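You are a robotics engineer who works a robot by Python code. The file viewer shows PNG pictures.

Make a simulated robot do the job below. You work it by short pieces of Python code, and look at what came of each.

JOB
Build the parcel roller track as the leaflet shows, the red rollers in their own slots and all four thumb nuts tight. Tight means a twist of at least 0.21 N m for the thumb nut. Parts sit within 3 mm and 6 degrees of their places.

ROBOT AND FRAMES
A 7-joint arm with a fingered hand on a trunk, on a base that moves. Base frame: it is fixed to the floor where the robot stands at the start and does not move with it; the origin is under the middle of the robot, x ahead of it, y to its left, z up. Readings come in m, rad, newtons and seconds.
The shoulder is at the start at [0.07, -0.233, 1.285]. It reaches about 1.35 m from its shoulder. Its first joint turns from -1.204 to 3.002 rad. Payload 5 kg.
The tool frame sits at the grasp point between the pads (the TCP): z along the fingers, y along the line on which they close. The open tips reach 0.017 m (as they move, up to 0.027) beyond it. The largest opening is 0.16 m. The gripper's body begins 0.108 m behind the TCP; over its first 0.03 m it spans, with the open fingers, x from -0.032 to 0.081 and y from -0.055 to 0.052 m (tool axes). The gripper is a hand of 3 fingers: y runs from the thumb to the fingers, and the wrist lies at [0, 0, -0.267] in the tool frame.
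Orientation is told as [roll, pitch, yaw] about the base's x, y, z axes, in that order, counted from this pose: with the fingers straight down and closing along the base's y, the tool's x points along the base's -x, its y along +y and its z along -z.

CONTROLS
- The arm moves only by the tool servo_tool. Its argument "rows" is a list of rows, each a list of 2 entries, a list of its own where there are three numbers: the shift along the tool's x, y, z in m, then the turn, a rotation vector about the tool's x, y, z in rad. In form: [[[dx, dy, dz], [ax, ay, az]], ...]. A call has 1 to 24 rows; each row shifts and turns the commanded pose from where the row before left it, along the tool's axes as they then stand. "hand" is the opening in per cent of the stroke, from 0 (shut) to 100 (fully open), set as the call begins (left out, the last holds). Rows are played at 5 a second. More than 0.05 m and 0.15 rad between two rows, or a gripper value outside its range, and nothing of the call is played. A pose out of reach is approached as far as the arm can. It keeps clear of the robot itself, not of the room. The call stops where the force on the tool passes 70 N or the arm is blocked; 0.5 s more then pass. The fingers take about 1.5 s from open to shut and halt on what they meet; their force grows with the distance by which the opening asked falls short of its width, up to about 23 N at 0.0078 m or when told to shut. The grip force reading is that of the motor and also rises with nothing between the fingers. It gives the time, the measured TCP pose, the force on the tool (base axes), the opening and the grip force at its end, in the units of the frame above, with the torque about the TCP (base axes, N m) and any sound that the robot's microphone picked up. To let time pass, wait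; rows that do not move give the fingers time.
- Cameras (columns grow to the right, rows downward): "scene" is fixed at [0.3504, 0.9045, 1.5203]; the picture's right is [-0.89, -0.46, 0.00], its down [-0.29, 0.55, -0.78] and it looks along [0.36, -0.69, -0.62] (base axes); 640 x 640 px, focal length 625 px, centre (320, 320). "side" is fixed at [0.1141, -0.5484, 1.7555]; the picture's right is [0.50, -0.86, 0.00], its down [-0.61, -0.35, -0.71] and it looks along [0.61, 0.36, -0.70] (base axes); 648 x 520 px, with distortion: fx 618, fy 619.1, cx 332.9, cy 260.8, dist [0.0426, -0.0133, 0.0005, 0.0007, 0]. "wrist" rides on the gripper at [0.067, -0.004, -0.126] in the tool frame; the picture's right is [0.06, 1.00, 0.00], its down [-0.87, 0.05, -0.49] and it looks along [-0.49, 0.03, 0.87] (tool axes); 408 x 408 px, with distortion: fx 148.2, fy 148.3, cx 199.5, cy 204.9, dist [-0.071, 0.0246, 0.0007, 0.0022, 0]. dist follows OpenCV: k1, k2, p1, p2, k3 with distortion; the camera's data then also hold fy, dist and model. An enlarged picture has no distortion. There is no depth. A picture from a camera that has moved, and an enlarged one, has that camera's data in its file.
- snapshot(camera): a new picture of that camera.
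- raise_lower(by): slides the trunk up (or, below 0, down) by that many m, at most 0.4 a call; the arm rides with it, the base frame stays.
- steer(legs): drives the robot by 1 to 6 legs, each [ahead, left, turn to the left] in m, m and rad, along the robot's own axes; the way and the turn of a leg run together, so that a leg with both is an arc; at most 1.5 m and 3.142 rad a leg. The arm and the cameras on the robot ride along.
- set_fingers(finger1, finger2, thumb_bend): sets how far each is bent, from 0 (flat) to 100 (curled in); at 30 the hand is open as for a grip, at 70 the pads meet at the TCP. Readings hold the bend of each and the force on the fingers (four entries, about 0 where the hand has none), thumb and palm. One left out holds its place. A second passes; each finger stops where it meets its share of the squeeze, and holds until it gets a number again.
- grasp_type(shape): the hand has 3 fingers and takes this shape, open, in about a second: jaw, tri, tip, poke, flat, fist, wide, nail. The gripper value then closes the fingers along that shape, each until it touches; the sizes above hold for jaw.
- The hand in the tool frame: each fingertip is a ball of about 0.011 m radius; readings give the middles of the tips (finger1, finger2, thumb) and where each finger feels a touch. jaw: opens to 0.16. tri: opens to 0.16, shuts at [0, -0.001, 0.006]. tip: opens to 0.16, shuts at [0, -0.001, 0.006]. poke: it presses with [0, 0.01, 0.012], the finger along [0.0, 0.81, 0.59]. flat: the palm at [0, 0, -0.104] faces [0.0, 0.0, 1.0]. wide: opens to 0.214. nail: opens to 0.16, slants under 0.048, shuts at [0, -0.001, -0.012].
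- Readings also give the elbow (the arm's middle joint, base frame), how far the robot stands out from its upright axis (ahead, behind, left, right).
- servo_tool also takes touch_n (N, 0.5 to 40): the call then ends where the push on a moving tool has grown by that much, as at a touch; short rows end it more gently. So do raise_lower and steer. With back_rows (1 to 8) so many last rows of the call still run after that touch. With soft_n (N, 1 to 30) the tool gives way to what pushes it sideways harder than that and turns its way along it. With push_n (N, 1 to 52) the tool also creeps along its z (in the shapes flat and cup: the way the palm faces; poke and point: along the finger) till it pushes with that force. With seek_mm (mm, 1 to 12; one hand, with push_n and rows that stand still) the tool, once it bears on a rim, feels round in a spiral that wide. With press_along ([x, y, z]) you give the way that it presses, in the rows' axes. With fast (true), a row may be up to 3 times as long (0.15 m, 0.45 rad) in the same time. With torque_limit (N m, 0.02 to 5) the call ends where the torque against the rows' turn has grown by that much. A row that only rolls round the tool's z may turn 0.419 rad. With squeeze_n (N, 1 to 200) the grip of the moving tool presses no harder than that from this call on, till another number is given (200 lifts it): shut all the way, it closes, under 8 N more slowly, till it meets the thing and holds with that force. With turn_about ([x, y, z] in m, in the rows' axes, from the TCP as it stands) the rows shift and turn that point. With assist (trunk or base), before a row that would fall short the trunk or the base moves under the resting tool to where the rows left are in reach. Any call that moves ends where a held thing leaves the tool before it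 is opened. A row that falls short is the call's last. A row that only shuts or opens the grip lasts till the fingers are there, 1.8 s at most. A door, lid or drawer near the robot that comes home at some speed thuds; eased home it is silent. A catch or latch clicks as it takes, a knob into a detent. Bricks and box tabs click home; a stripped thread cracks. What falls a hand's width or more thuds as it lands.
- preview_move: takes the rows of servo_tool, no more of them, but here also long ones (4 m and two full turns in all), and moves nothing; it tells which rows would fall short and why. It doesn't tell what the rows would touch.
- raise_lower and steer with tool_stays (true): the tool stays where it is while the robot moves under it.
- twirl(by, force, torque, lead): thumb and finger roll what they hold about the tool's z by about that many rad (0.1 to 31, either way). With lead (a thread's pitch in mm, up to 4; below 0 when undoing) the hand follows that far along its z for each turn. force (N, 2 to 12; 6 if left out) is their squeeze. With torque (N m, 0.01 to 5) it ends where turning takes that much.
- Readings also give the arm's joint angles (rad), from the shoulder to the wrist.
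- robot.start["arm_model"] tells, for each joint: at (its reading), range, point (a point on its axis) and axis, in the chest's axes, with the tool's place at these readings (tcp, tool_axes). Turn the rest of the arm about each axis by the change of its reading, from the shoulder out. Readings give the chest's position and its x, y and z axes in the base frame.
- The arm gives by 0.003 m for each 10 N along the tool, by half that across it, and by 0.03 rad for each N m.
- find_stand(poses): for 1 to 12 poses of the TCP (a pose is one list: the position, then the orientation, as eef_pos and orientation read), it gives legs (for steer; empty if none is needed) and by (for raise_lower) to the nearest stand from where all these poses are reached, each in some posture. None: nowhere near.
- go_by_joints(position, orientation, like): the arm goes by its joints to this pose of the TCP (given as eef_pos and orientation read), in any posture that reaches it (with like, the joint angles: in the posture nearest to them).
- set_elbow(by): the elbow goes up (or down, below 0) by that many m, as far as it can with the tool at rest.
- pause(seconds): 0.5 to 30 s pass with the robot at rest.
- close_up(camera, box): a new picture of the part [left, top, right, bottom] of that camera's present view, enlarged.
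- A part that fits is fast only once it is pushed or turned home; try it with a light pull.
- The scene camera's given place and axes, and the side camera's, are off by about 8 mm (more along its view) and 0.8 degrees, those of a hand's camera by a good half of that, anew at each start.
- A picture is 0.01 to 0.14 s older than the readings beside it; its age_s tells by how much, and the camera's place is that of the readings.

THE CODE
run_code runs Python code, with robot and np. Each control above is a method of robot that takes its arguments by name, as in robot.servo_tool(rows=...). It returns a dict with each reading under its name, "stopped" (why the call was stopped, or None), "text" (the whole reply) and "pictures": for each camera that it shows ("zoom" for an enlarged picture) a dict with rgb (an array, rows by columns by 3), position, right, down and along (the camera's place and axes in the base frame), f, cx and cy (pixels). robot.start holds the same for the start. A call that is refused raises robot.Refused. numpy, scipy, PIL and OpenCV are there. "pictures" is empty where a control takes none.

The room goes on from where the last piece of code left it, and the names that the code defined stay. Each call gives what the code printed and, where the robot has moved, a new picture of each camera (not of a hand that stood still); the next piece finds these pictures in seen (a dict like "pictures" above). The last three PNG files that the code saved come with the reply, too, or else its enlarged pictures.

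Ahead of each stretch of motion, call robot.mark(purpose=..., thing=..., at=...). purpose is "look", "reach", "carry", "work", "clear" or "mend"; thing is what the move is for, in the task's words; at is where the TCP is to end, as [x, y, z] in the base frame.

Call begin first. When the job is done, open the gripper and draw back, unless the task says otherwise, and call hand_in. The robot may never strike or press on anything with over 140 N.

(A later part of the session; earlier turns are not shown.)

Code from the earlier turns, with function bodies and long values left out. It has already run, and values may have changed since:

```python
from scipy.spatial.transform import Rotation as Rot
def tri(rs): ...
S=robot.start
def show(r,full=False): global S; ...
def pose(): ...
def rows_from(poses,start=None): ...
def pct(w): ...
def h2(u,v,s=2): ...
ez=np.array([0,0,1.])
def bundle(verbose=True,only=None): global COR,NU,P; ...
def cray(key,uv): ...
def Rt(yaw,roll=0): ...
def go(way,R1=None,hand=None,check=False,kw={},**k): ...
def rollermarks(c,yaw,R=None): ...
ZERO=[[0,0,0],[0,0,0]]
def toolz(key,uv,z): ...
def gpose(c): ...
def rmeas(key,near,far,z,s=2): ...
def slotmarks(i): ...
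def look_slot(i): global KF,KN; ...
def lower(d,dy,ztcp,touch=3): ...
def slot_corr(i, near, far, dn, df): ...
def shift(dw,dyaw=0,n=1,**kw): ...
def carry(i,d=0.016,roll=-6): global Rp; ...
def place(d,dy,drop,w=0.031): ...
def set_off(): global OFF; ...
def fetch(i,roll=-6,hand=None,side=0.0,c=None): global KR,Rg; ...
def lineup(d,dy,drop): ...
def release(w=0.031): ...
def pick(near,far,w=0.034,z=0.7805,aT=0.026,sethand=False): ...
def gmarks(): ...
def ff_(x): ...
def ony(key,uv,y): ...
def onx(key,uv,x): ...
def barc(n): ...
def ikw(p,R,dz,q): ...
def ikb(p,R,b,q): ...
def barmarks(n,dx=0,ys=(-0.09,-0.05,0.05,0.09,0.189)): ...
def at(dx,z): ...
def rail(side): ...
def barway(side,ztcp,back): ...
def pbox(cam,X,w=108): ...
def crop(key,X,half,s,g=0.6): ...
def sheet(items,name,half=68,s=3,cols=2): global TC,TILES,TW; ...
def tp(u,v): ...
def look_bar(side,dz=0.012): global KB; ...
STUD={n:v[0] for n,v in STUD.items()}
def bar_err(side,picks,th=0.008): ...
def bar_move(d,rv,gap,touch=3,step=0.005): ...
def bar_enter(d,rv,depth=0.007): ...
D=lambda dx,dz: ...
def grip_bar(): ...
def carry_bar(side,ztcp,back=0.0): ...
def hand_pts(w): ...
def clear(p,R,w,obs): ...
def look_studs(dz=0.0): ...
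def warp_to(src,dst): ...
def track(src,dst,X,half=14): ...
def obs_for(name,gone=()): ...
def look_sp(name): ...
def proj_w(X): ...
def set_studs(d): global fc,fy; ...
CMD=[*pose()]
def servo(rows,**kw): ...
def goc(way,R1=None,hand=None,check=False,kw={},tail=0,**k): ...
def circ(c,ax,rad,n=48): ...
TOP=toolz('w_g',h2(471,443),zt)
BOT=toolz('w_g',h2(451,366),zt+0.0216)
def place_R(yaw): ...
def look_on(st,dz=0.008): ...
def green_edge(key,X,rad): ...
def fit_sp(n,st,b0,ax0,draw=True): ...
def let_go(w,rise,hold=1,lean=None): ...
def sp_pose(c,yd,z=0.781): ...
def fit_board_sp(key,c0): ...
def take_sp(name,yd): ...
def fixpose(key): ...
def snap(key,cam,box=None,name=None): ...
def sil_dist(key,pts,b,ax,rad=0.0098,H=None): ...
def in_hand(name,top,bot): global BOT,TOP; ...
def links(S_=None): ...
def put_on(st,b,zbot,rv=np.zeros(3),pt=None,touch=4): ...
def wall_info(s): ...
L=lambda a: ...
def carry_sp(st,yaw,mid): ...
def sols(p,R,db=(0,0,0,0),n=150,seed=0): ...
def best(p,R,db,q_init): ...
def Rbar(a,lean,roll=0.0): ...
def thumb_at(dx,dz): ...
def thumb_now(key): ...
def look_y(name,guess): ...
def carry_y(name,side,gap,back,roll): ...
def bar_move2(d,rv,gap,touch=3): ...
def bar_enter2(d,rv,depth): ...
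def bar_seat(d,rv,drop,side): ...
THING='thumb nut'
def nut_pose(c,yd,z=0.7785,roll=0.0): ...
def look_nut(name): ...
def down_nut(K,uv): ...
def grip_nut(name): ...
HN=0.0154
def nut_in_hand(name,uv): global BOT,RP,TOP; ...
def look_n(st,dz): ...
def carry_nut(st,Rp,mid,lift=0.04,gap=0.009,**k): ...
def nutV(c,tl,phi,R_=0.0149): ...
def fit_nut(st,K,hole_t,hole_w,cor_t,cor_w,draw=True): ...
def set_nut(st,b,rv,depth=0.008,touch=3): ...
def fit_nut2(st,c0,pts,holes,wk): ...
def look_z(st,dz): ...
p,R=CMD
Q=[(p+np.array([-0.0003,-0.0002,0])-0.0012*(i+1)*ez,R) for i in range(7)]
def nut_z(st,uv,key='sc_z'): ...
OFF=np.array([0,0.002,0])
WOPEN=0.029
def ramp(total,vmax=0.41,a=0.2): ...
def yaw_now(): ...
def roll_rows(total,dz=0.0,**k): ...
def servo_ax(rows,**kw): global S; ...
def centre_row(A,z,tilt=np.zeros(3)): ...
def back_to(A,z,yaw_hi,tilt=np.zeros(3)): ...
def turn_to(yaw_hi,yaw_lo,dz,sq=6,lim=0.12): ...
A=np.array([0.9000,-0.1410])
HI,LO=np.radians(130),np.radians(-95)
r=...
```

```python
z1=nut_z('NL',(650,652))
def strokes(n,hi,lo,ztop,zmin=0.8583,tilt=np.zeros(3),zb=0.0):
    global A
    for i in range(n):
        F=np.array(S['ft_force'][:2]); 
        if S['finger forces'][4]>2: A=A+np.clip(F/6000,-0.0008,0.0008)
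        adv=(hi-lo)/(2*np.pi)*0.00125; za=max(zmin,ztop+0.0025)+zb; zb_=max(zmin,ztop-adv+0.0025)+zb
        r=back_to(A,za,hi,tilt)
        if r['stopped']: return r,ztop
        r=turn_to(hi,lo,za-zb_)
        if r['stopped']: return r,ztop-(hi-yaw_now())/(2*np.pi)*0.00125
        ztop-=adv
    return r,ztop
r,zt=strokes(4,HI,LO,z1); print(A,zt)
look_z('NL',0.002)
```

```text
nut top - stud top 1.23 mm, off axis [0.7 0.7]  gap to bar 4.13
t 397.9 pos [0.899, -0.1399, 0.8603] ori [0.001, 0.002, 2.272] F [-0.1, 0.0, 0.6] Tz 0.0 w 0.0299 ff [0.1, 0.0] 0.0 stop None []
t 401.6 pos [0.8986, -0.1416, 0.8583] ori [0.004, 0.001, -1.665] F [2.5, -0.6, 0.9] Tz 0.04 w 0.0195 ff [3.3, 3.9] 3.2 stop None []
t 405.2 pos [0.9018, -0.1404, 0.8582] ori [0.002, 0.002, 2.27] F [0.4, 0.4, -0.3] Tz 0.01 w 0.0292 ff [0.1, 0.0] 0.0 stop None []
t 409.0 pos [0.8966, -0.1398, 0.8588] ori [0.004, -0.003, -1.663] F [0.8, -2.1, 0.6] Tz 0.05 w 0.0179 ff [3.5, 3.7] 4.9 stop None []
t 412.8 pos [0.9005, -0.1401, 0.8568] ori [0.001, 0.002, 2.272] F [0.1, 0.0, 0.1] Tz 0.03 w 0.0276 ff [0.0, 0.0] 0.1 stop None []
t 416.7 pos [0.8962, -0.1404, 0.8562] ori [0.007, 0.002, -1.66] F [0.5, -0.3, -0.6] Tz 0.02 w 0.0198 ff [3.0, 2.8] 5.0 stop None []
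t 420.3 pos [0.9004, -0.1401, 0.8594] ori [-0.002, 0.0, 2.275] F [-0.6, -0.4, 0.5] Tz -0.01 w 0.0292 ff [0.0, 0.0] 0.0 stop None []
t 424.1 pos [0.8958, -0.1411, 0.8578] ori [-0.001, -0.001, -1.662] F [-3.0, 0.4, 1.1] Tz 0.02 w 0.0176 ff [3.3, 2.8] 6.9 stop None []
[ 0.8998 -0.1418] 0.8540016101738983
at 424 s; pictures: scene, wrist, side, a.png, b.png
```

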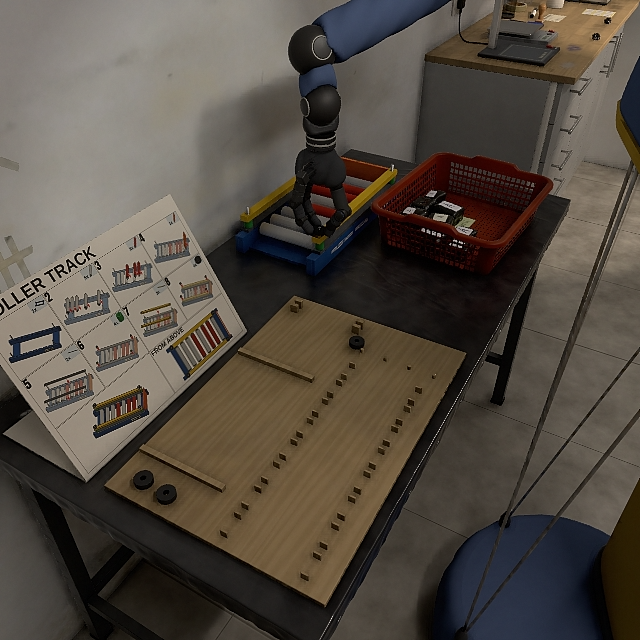

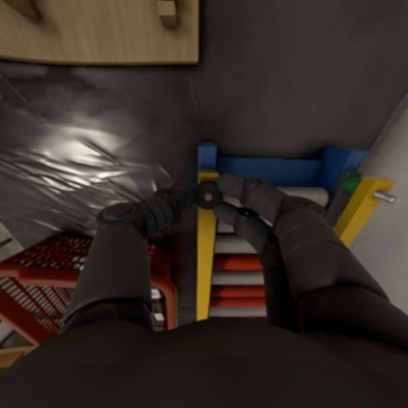

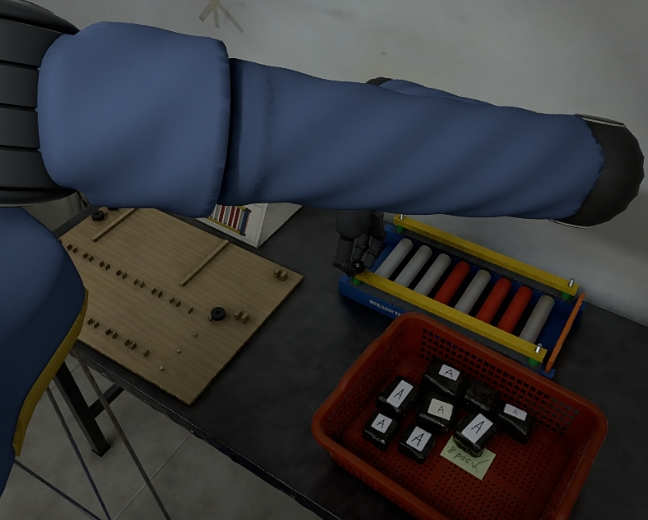

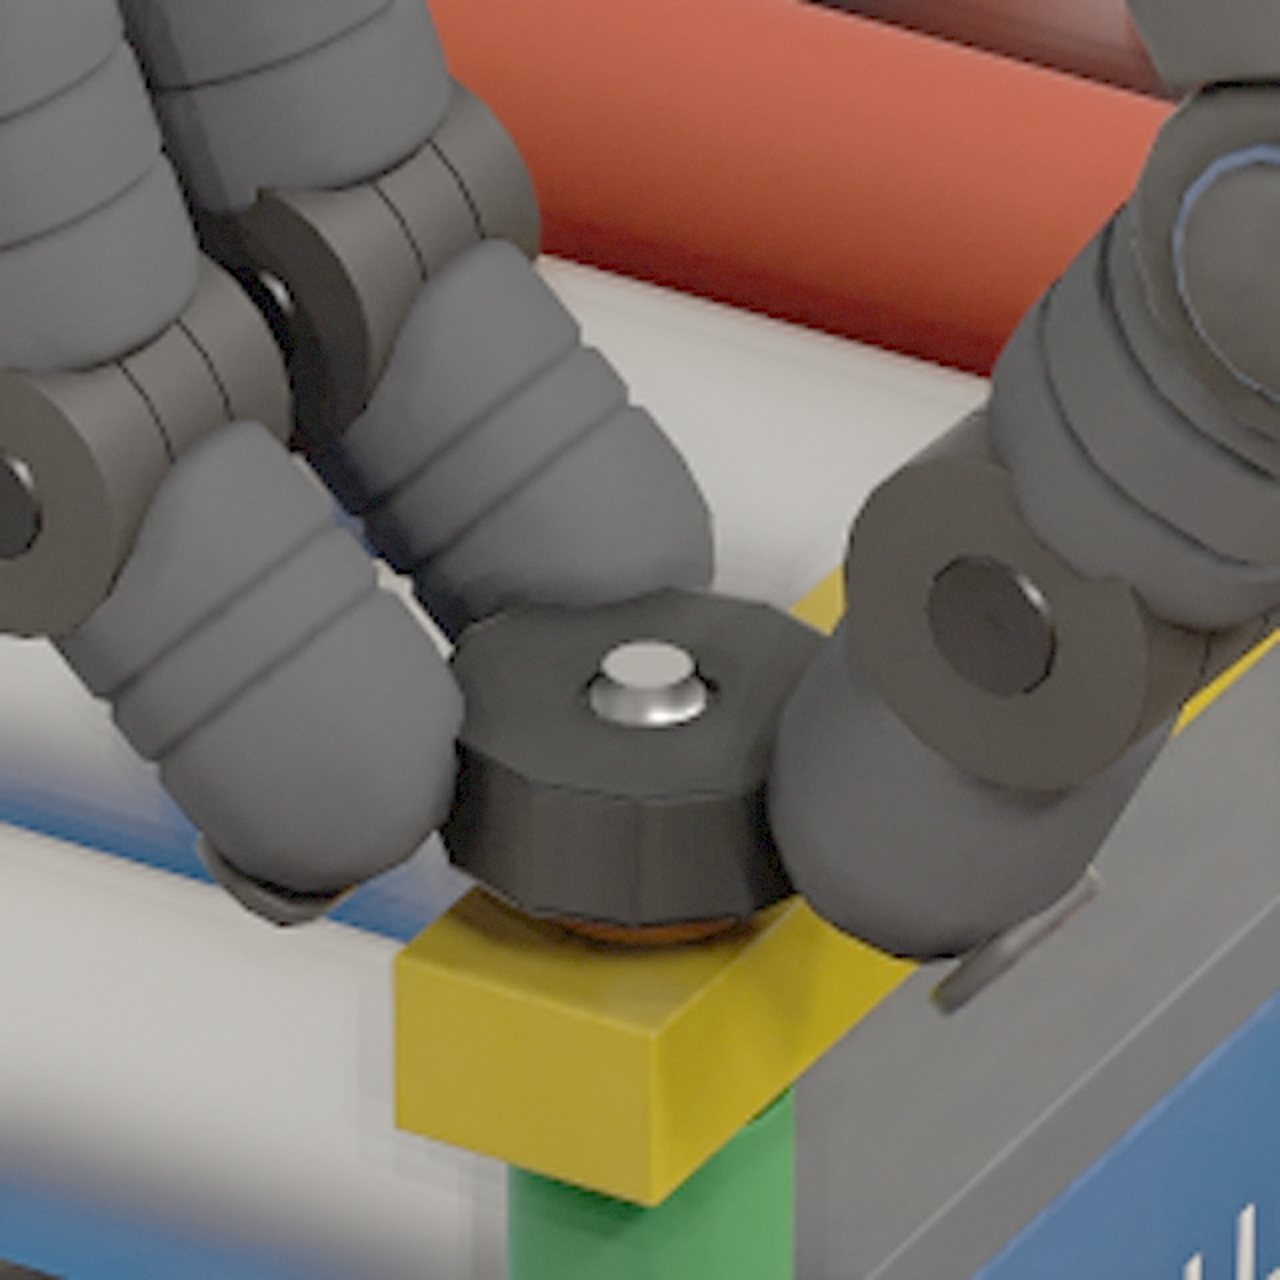

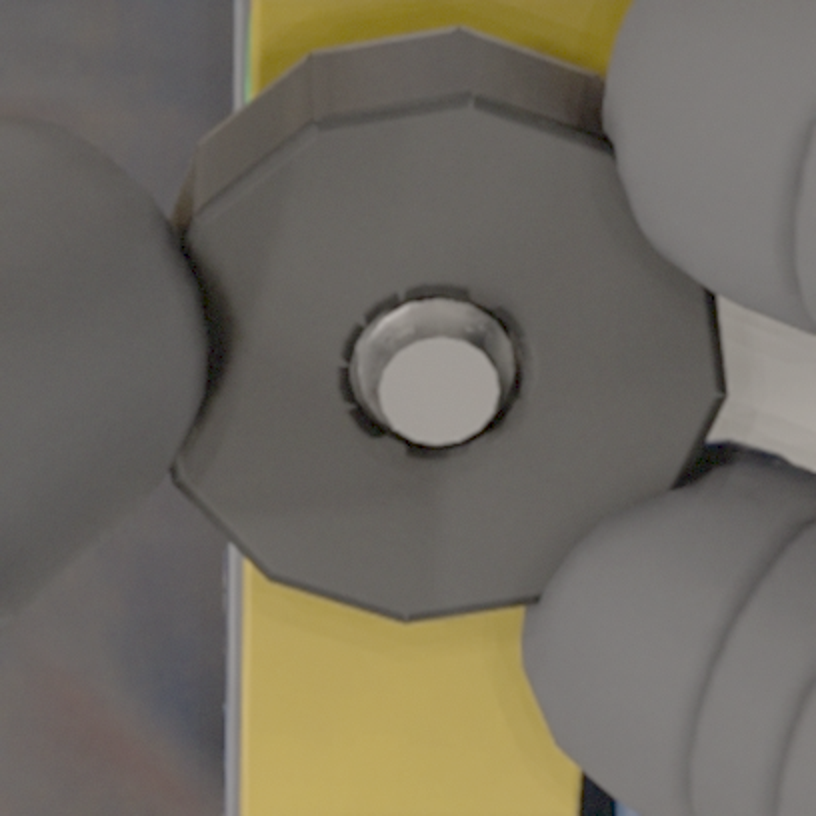

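```python
z1=nut_z('NL',(650,692))
r,zt=strokes(2,HI,LO,z1); print(r['text'])
look_z('NL',0.002)
```

```text
nut top - stud top -1.87 mm, off axis [0.7 0.7]  gap to bar 1.03
t 428.0 pos [0.9013, -0.1395, 0.8588] ori [0.0, 0.002, 2.273] F [0.2, 0.2, 1.3] Tz 0.0 w 0.0268 ff [0.0, 0.1] 0.0 stop None []
t 431.3 pos [0.8966, -0.141, 0.8576] ori [0.0, -0.002, -1.662] F [-1.3, -4.3, -0.7] Tz -0.01 w 0.017 ff [2.9, 3.9] 6.9 stop None []
t 435.0 pos [0.9009, -0.1412, 0.8589] ori [0.002, 0.003, 2.271] F [-0.2, -1.1, -0.6] Tz 0.0 w 0.0289 ff [0.0, 0.0] 0.0 stop None []
t 438.9 pos [0.8983, -0.1403, 0.8592] ori [0.002, 0.004, -1.514] F [0.2, 2.5, 3.2] Tz 0.11 w 0.0183 ff [6.3, 4.6] 5.7 stop stopped in row 13: the torque grew by the amount asked; the commanded pose is now the measured one []
clock: 438.9
eef_pos: [0.8983, -0.1403, 0.8592]
orientation: [0.002, 0.004, -1.514]
ft_force: [0.2, 2.5, 3.2]
wrist_torque: [0.02, 0.01, 0.11]
width: 0.0183
gripper_force: 6.1
shape: tip
bend: [68.0, 66.0, 65.0]
finger forces: [6.3, 4.6, 0.0, 0.0, 5.7, 0.0]
fingertips: [[0.0154, 0.0155, 0.0054], [-0.0152, 0.0191, 0.0059], [-0.0004, -0.0221, 0.0049]]
touch: [[0.0088, 0.0106, 0.0069], [-0.0116, 0.0116, 0.008], [0.001, -0.013, 0.0088]]
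joint angles: [0.963, 1.021, -1.415, 1.787, -1.258, -0.38, 2.498]
elbow: [0.7077, -0.5012, 1.3552]
joints allow a turn about the tool's z of: [0.524, -5.585]
trunk travel left (down, up): [-0.924, 0.016]
robot x, y, heading: [0.1726, 0.06, 0.301]
stands out: [0.726, 0.28, 0.28, 0.789]
chest position: [0.1833, 0.0536, 1.5329]
chest axes: [[0.9541, 0.2995, -0.0036], [-0.2994, 0.9541, 0.005], [0.0049, -0.0037, 1.0]]
stops so far: 1
stopped in row 13: the torque grew by the amount asked; the commanded pose is now the measured one
at 439 s; pictures: scene, wrist, side, a.png, b.png
```

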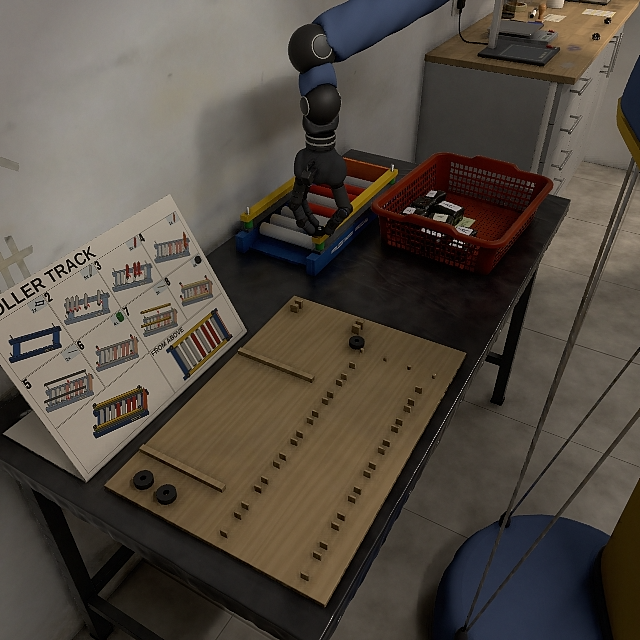

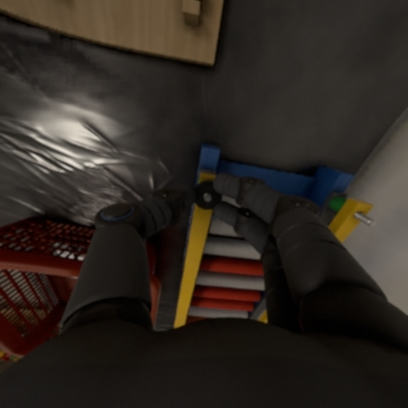

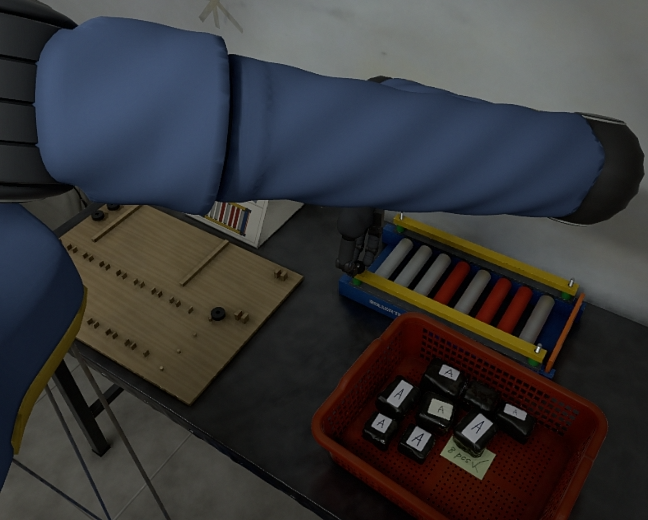

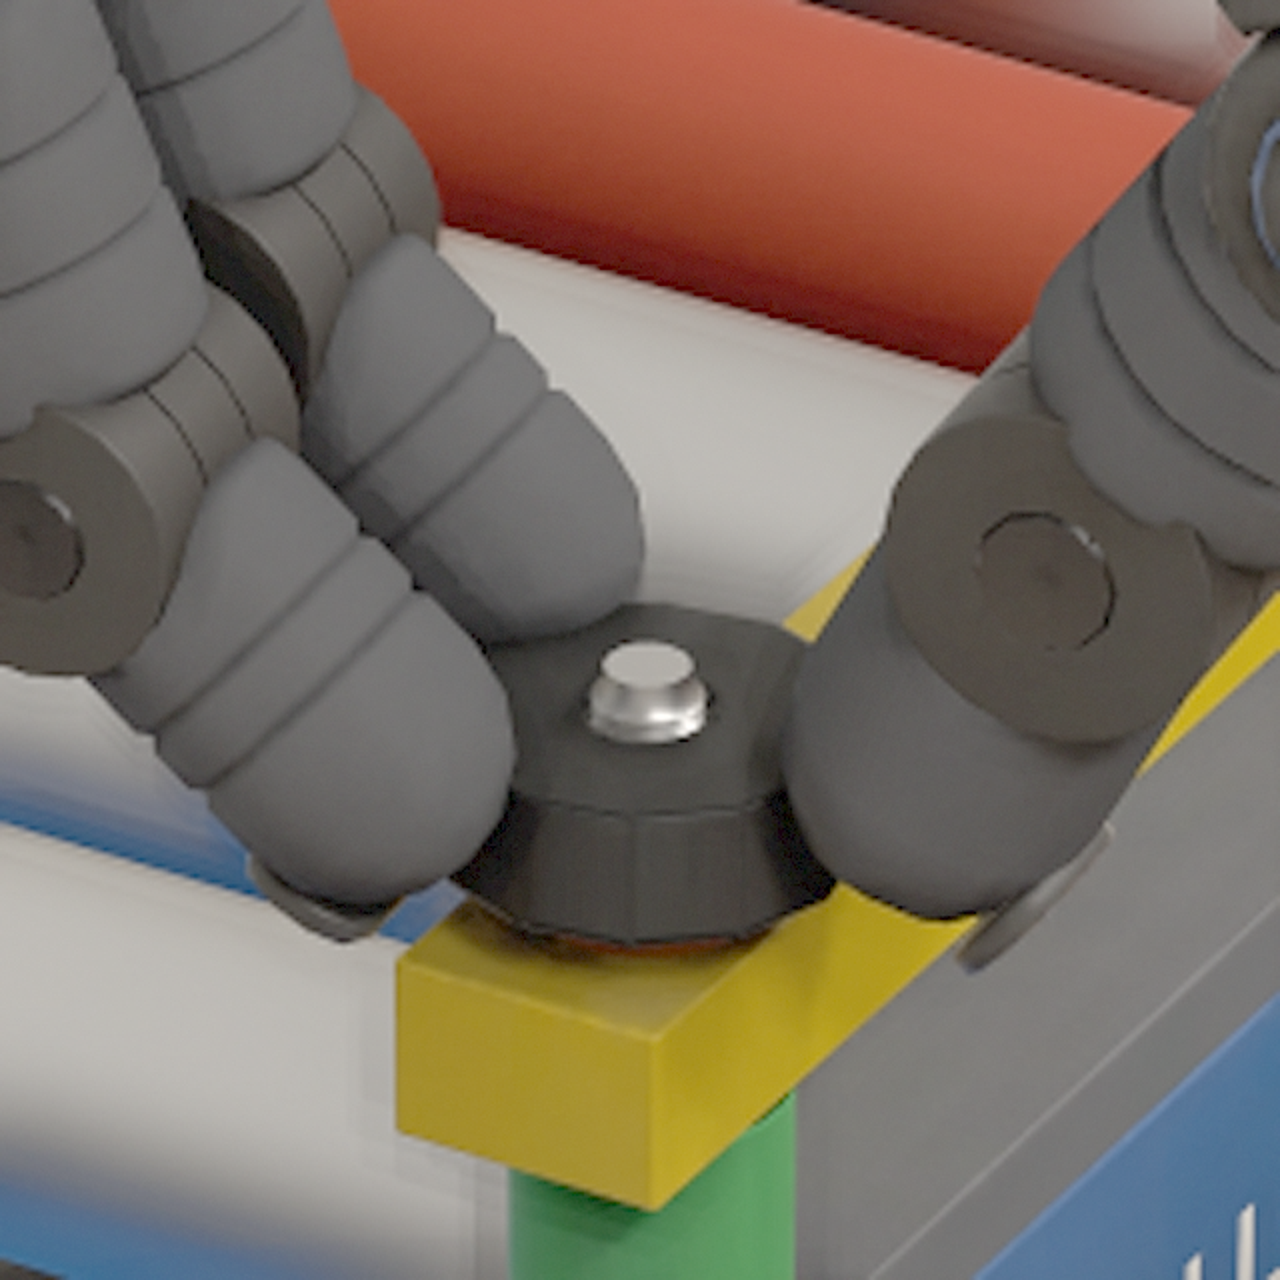

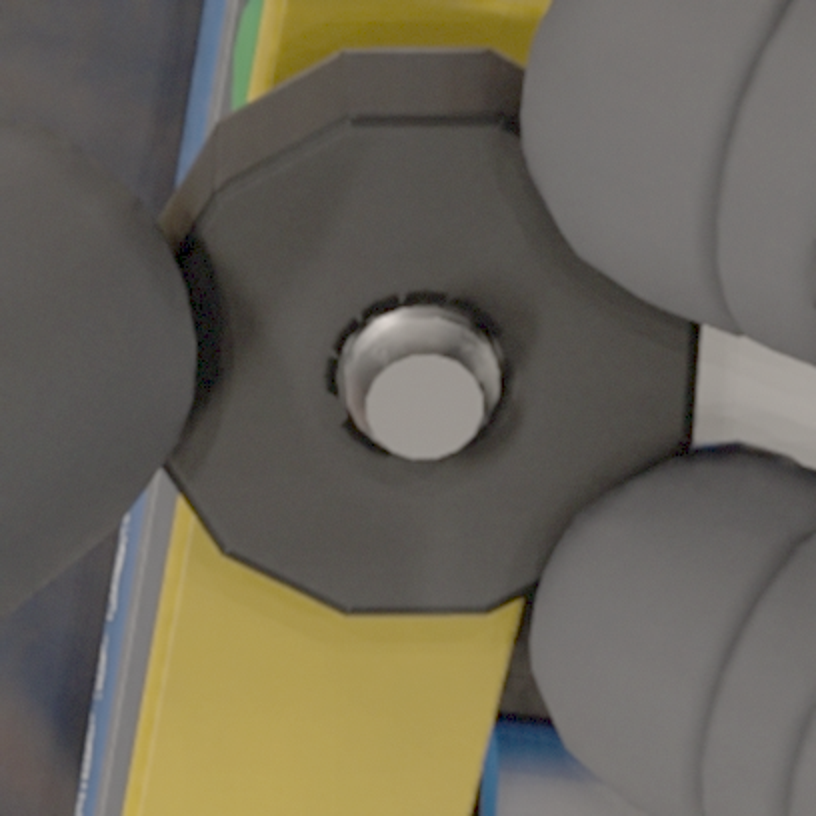

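```python
def tighten(hi,lo,z,sq=13,lim=0.28,tilt=np.zeros(3),zfree=None,v=0.06):
    p,R=CMD; rows=[centre_row(A,CMD[0][2],tilt)]+roll_rows(-(hi-yaw_now()))
    dz=CMD[0][2]-z
    rows+=[[[0,0,dz/2],[0,0,0]]]*2 if abs(dz)>0.0005 else []
    r=servo_ax(rows,hand=pct(WOPEN+0.001))
    if r['stopped']: return r
    return servo_ax([ZERO,ZERO,ZERO]+roll_rows(hi-lo,0,vmax=v,a=v/2)[:21],hand=0,squeeze_n=sq,torque_limit=lim)
snap('w_z0','wrist',[186,178,228,220])
r=tighten(np.radians(-40),np.radians(-103),0.8545); print(r['text'])
look_z('NL',0.002)
```

```text
t 440.5 pos [0.8972, -0.1438, 0.8541] ori [-0.002, 0.0, -0.697] F [-0.4, 0.5, 0.7] Tz 0.0 w 0.028 ff [0.8, 0.1] 0.1 stop None []
t 448.9 pos [0.8945, -0.1422, 0.8561] ori [0.005, -0.004, -1.797] F [-1.9, 1.8, 2.2] Tz 0.21 w 0.0149 ff [8.5, 5.1] 11.6 stop None []
clock: 448.9
eef_pos: [0.8945, -0.1422, 0.8561]
orientation: [0.005, -0.004, -1.797]
ft_force: [-1.9, 1.8, 2.2]
wrist_torque: [-0.01, 0.01, 0.21]
width: 0.0149
gripper_force: 13.0
shape: tip
bend: [68.0, 67.0, 67.0]
finger forces: [8.5, 5.1, 0.0, 0.1, 11.6, 0.1]
fingertips: [[0.015, 0.0156, 0.005], [-0.0147, 0.0164, 0.0057], [0.0, -0.0157, 0.0049]]
touch: [[0.0107, 0.013, 0.005], [-0.0122, 0.0115, 0.0064], [0.0007, -0.0096, 0.0036]]
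joint angles: [0.934, 1.016, -1.389, 1.78, -1.269, -0.4, 2.775]
elbow: [0.7047, -0.5, 1.3445]
joints allow a turn about the tool's z of: [0.175, -5.934]
trunk travel left (down, up): [-0.924, 0.016]
robot x, y, heading: [0.1727, 0.0601, 0.301]
stands out: [0.724, 0.28, 0.28, 0.789]
chest position: [0.1828, 0.054, 1.5346]
chest axes: [[0.954, 0.2998, -0.0033], [-0.2998, 0.954, 0.0051], [0.0047, -0.0039, 1.0]]
stops so far: 1
at 449 s; pictures: scene, wrist, side, a.png, b.png
```

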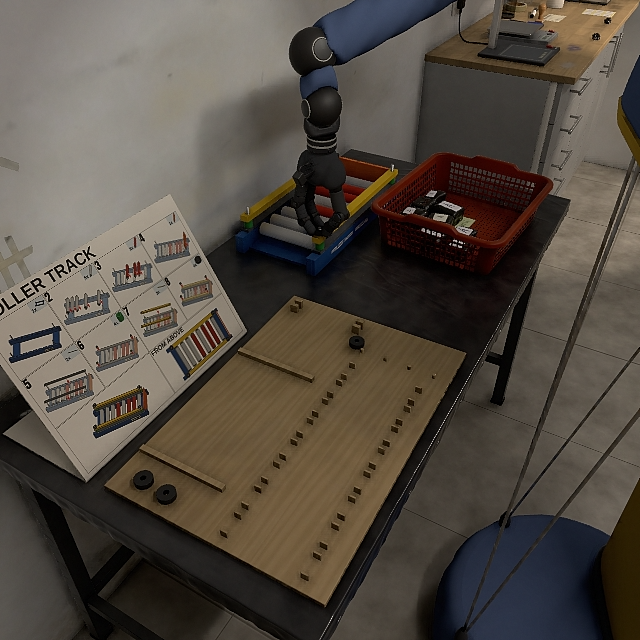

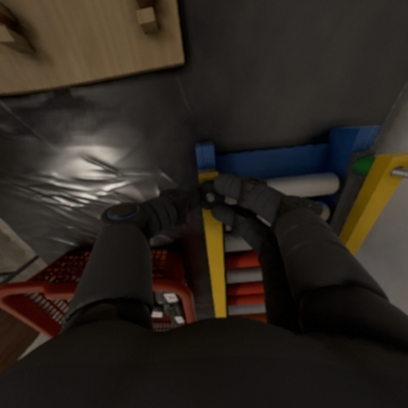

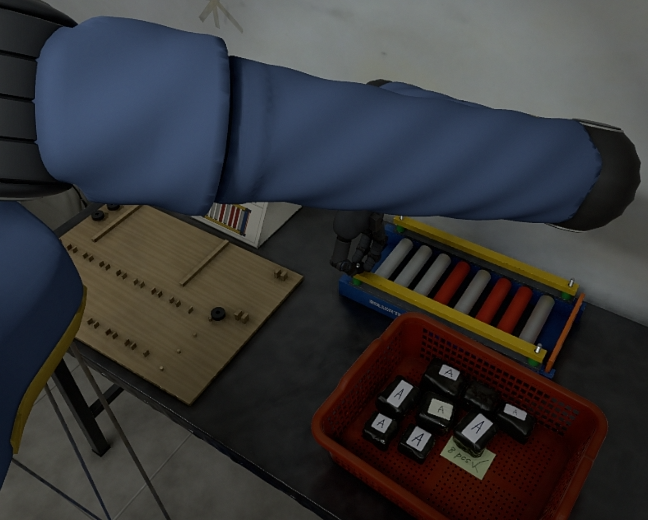

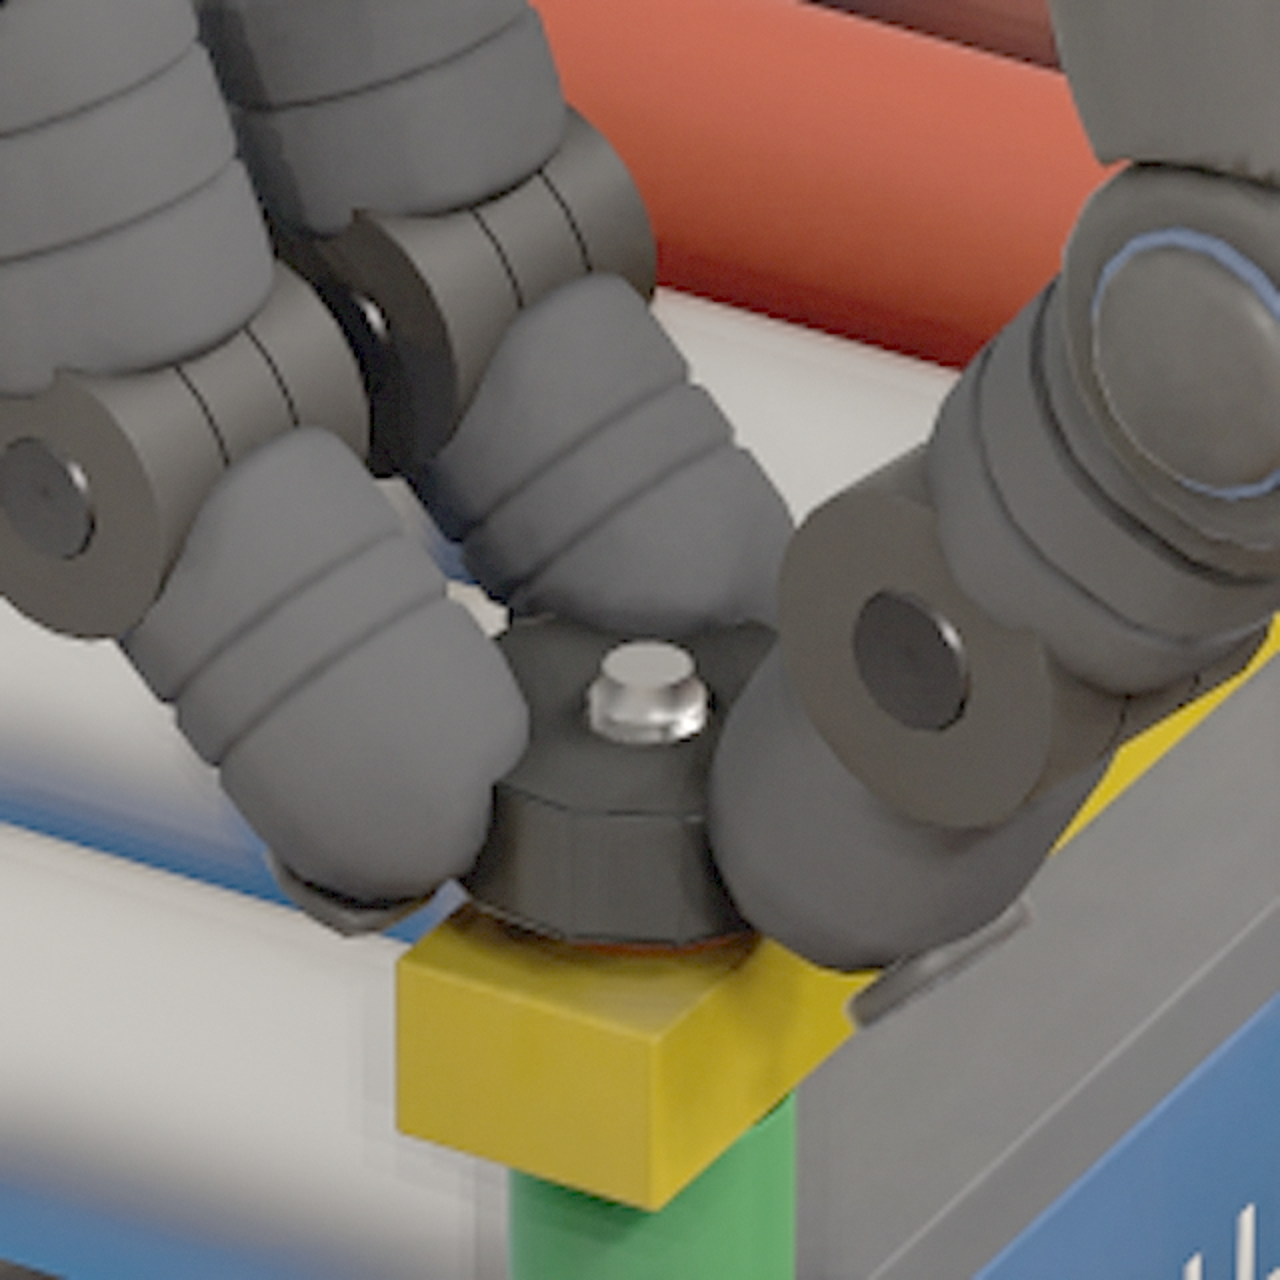

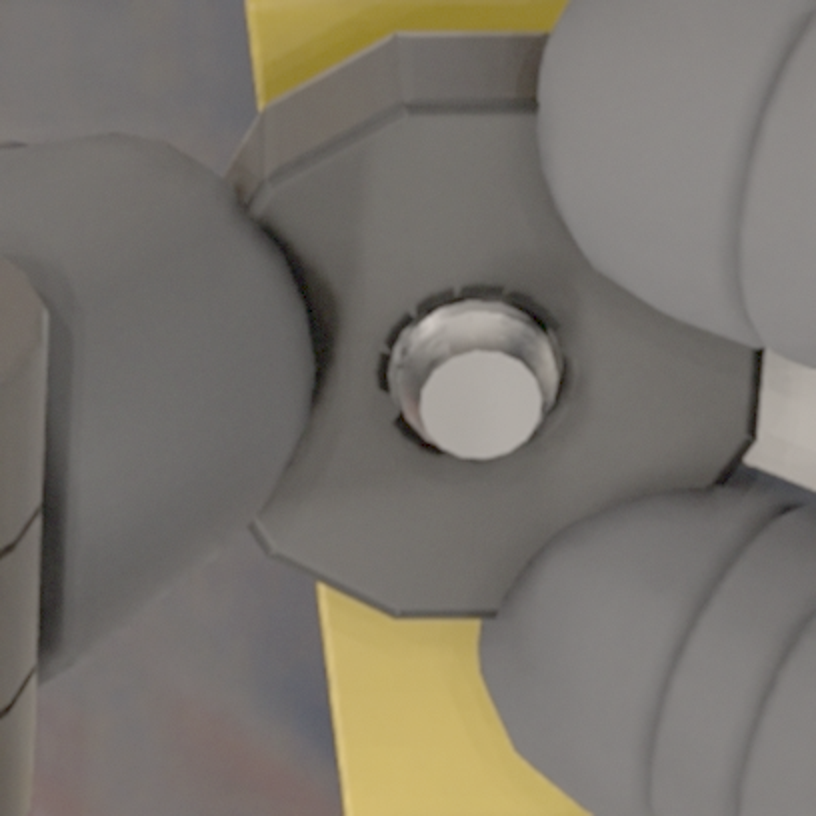

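```python
import inspect
print(A,OFF,CMD,HN,BOT,TOP,{k:np.round(v,4) for k,v in P.items() if k.startswith('n')})
look_z('NL',-0.002)
```

```text
[ 0.8991 -0.1425] [0.    0.002 0.   ] [array([ 0.8972, -0.142 ,  0.8545]), array([[ 0.225 ,  0.9744,  0.    ],
       [ 0.9744, -0.225 , -0.    ],
       [ 0.    ,  0.    , -1.    ]])] 0.0154 [0.0012 0.0014 0.0183] [0.0012 0.0013 0.0029] {'n1': array([0.8508, 0.5174, 0.7756]), 'n2': array([0.804 , 0.5223, 0.7758]), 'n3': array([0.7033, 0.0792, 0.7756]), 'n4': array([0.5855, 0.0677, 0.7756])}
at 449 s; pictures: a.png, b.png
```

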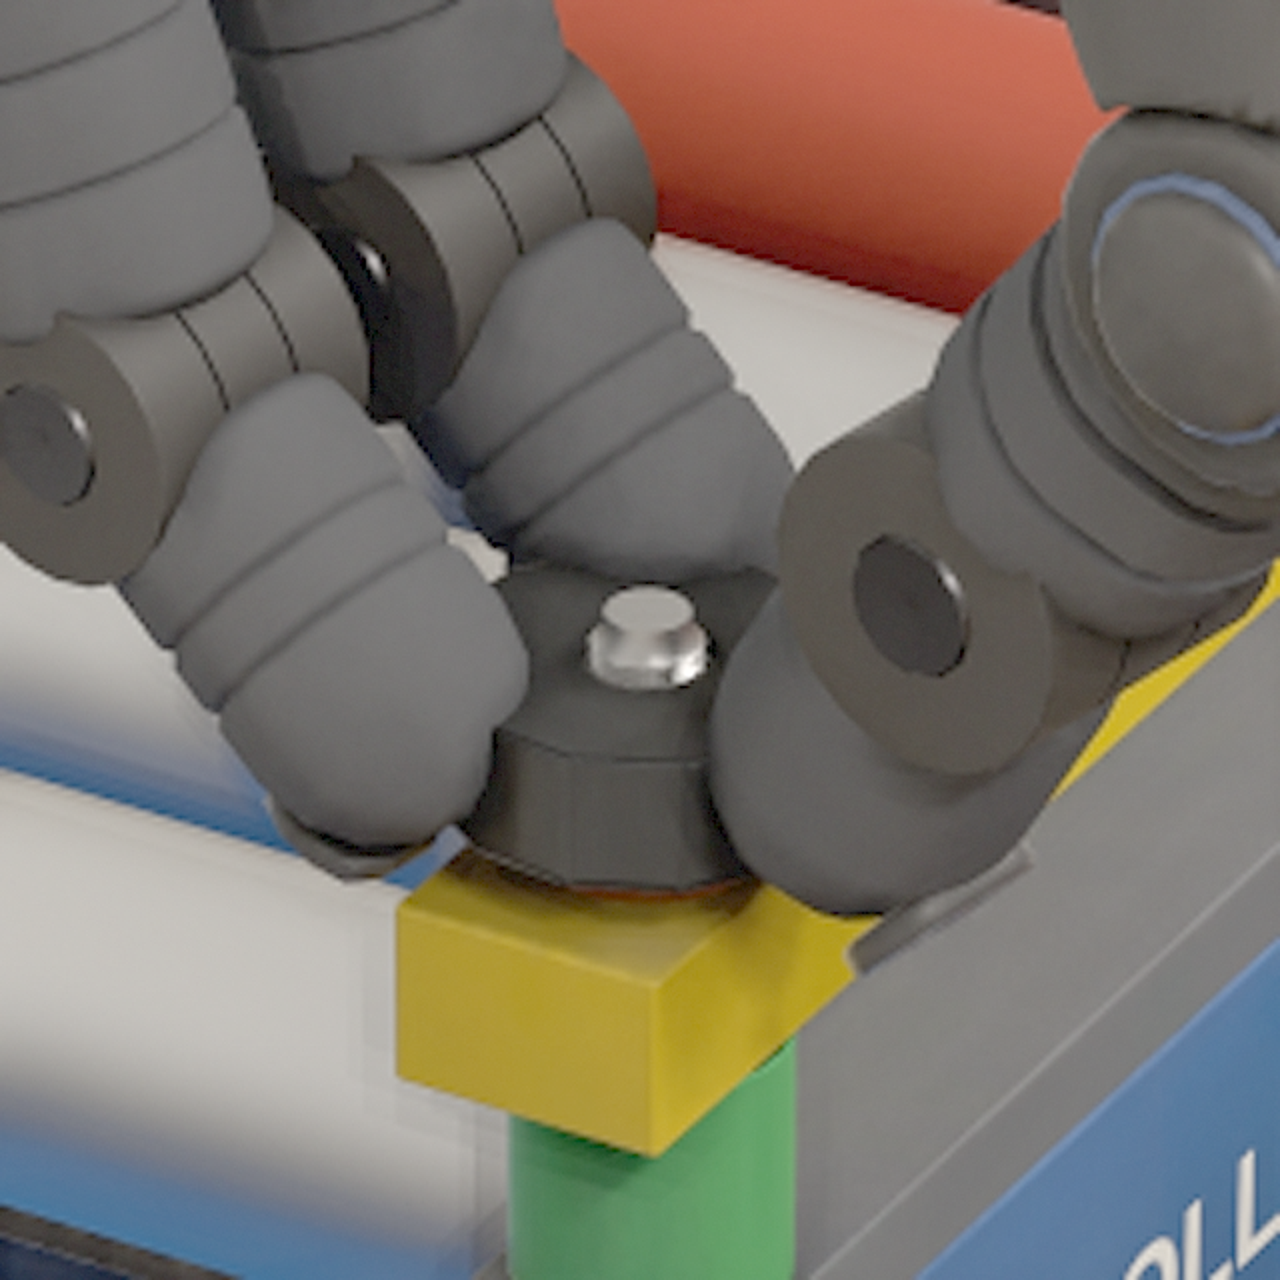

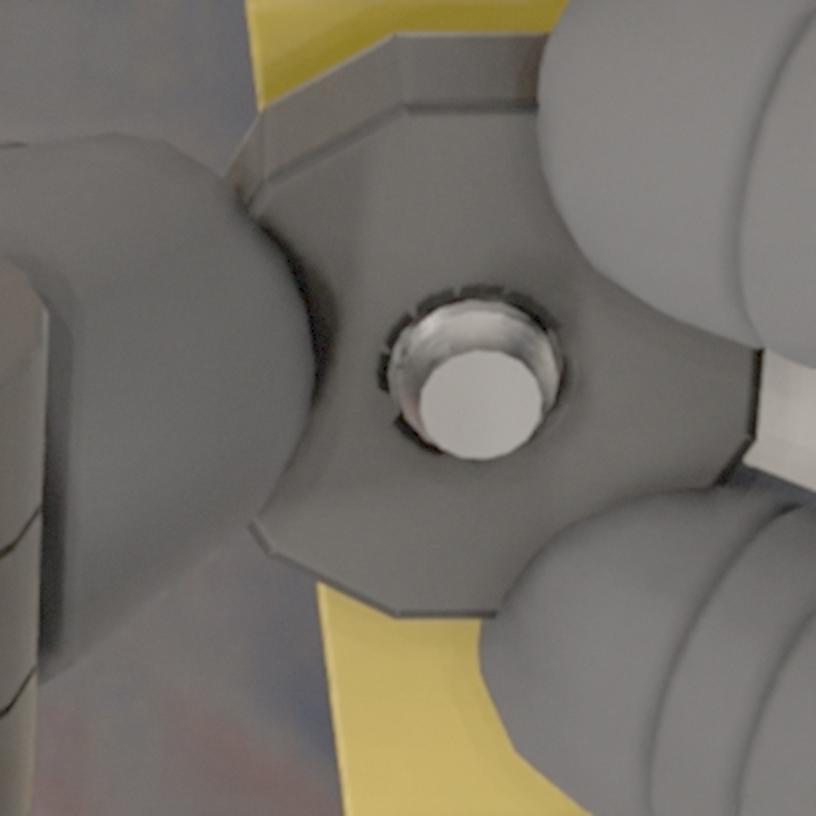

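```python
A=np.array([0.8998,-0.1418])
robot.mark(purpose='work',thing='thumb nut',at=[0.8998,-0.1418,0.853])
r=tighten(np.radians(-52),np.radians(-103),0.853,sq=20,lim=0.28,v=0.055)
print(r['text'][:900])
look_z('NL',-0.002)
```

```text
t 451.5 pos [0.8987, -0.1426, 0.8539] ori [-0.002, -0.003, -0.91] F [0.3, -0.6, -0.4] Tz -0.01 w 0.0299 ff [0.0, 0.0] 0.0 stop None []
t 453.7 pos [0.8963, -0.142, 0.8527] ori [0.005, 0.006, -0.969] F [-1.3, 0.0, -0.1] Tz 0.12 w 0.0151 ff [10.6, 9.3] 17.7 stop stopped in row 7: the torque grew by the amount asked; the commanded pose is now the measured one []
clock: 453.7
eef_pos: [0.8963, -0.142, 0.8527]
orientation: [0.005, 0.006, -0.969]
ft_force: [-1.3, 0.0, -0.1]
wrist_torque: [0.14, -0.04, 0.12]
width: 0.0151
gripper_force: 20.2
shape: tip
bend: [67.0, 67.0, 66.0]
finger forces: [10.6, 9.3, 0.0, 0.0, 17.7, 0.0]
fingertips: [[0.015, 0.0173, 0.0062], [-0.0152, 0.017, 0.0053], [0.0005, -0.0188, 0.0057]]
touch: [[0.0082, 0.0149, 0.0165], [-0.0106, 0.0112, 0.0059], [0.0005, -0.0121, 0.0045]]
joint angles: [0.979, 1.026, -1.454, 1.784, -1.227, -0.375, 1.946]
elbow: [0.7078, -0.501, 1.3583]
joints allow a turn about the tool's z of: [1.047, -5.061]
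trunk travel left (down, up): [-0.924, 0.016]
robot x, y, heading: [0.1727, 0.0601, 0.301]
stands out: [0.722, 0.28, 0.28, 0.79]
chest position: [0.1834, 0.0533, 1.5329]
chest axes: [[0.9541, 0.2996, -0.0036], [-0.2996, 0.954, 0.0054], [0.0051, -0.0041, 1.0]]
stops so far: 1
stopped in row 7: the to
at 454 s; pictures: scene, wrist, side, a.png, b.png
```

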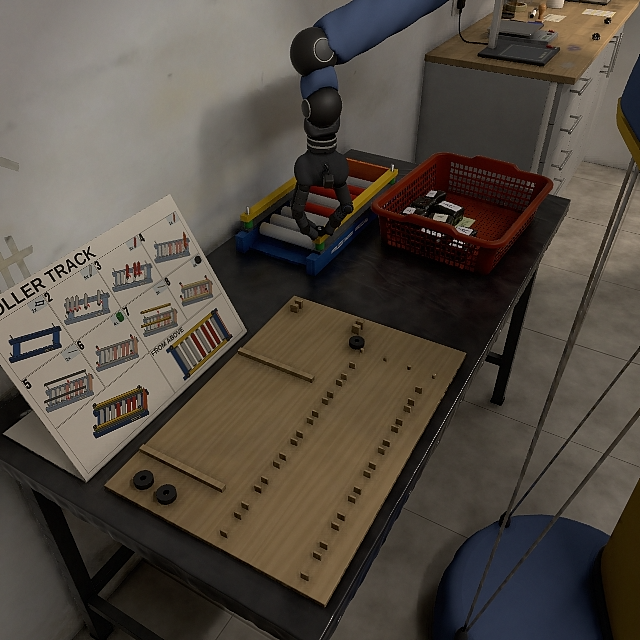

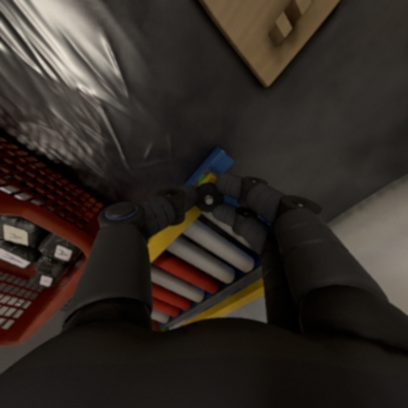

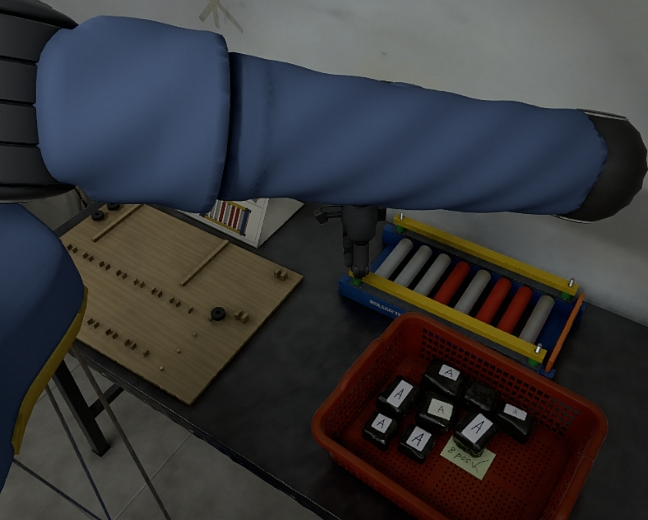

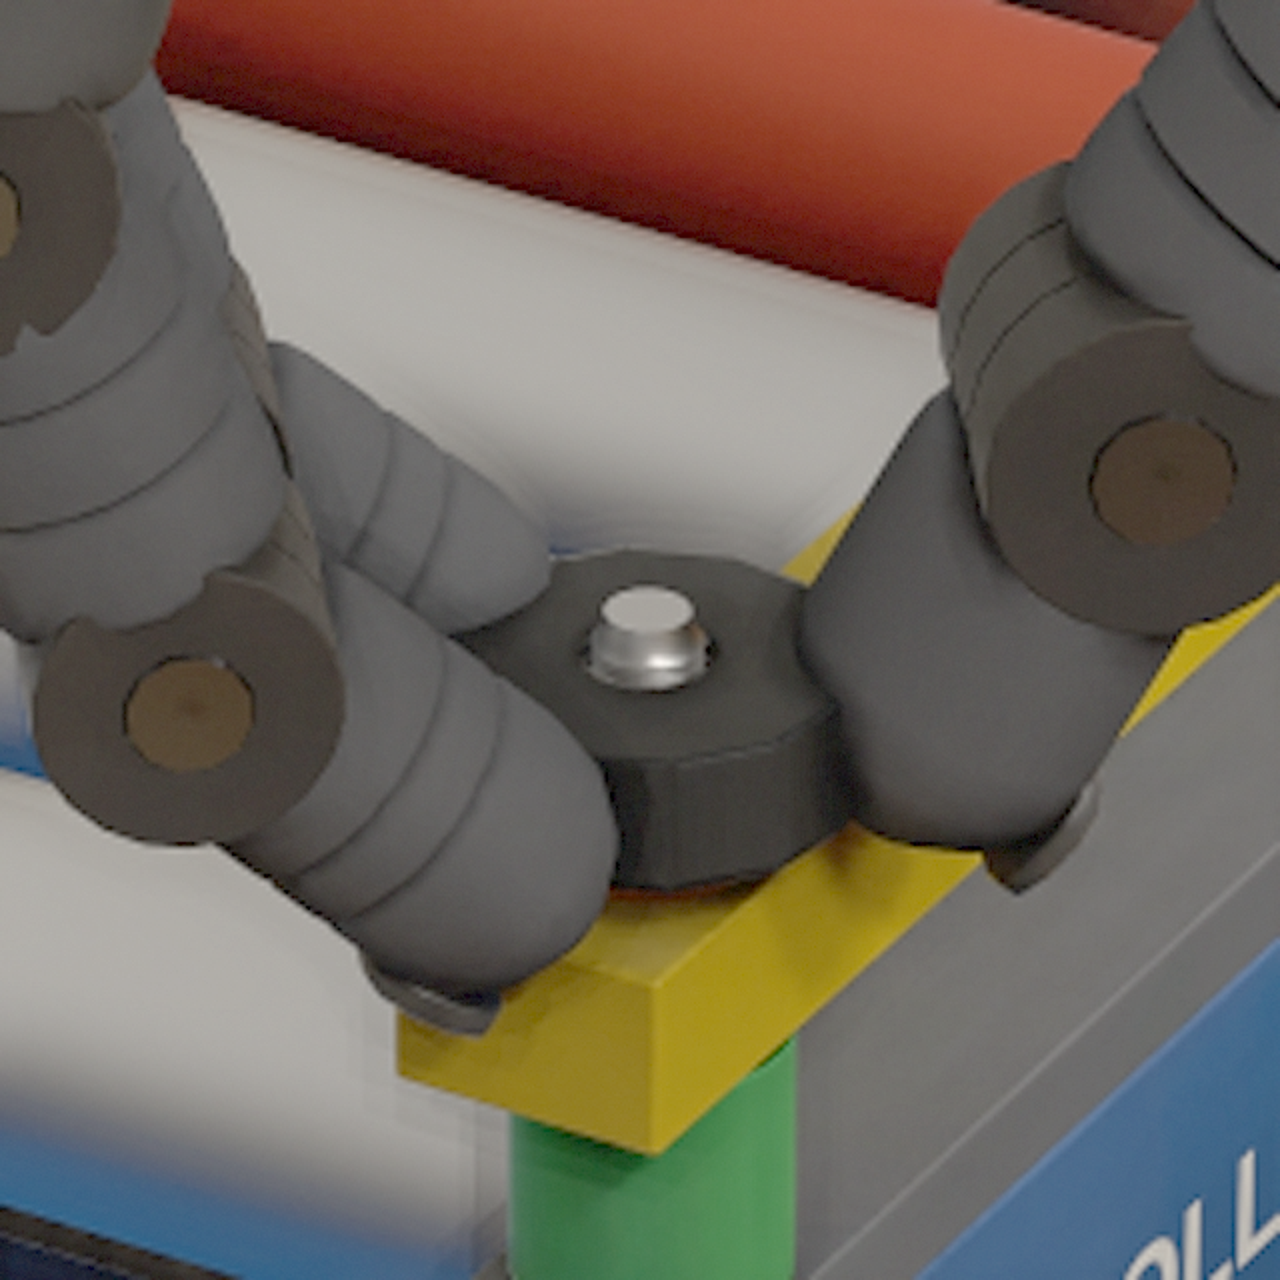

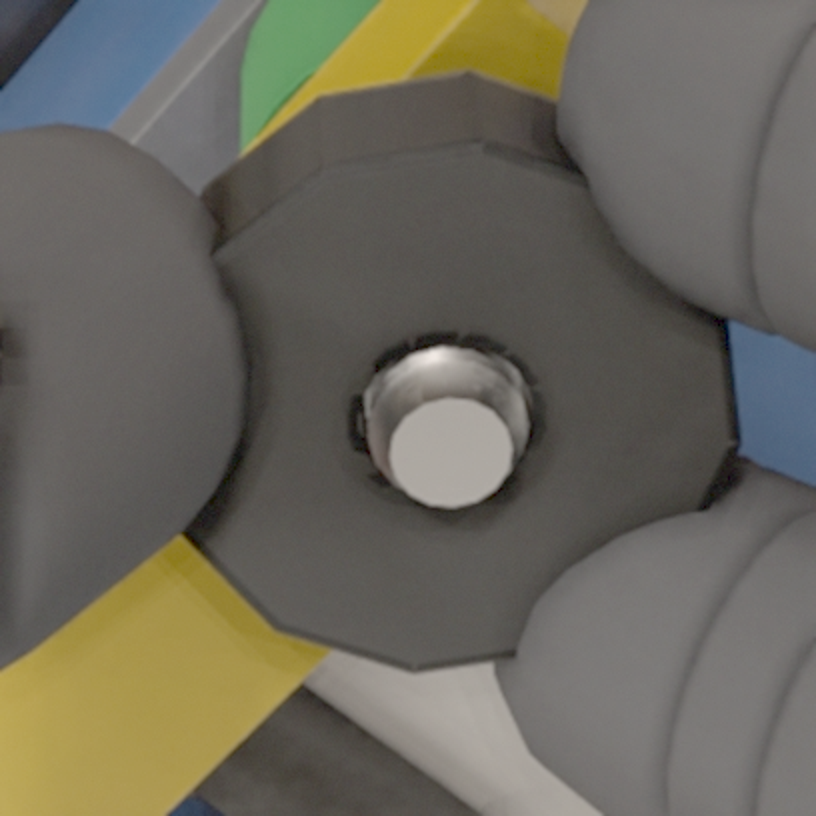

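```python
robot.mark(purpose='work',thing='thumb nut',at=[0.8998,-0.1418,0.8535])
r=tighten(np.radians(-78),np.radians(-108),0.8535,sq=20,lim=0.28,v=0.05)
print(S['touch'],S['fingertips'],S['wrist_torque'],S['joint angles'])
look_z('NL',-0.002)
```

```text
t 455.1 pos [0.8996, -0.1422, 0.8529] ori [-0.004, -0.005, -1.364] F [-0.7, 0.7, 0.8] Tz 0.02 w 0.0313 ff [0.0, 0.1] 0.0 stop None []
t 459.3 pos [0.8979, -0.1423, 0.8542] ori [0.007, -0.006, -1.784] F [-1.1, -0.1, 0.9] Tz 0.21 w 0.0161 ff [12.0, 8.9] 16.5 stop stopped in row 13: the torque grew by the amount asked; the commanded pose is now the measured one []
[[0.0104, 0.01, 0.0095], [-0.0123, 0.0092, 0.0059], [0.0006, -0.0131, 0.0022]] [[0.014, 0.0131, 0.0055], [-0.0145, 0.0134, 0.0046], [0.0003, -0.0201, 0.0026]] [-0.06, -0.07, 0.21] [0.93, 1.014, -1.379, 1.778, -1.276, -0.407, 2.761]
at 459 s; pictures: scene, wrist, side, a.png, b.png
```

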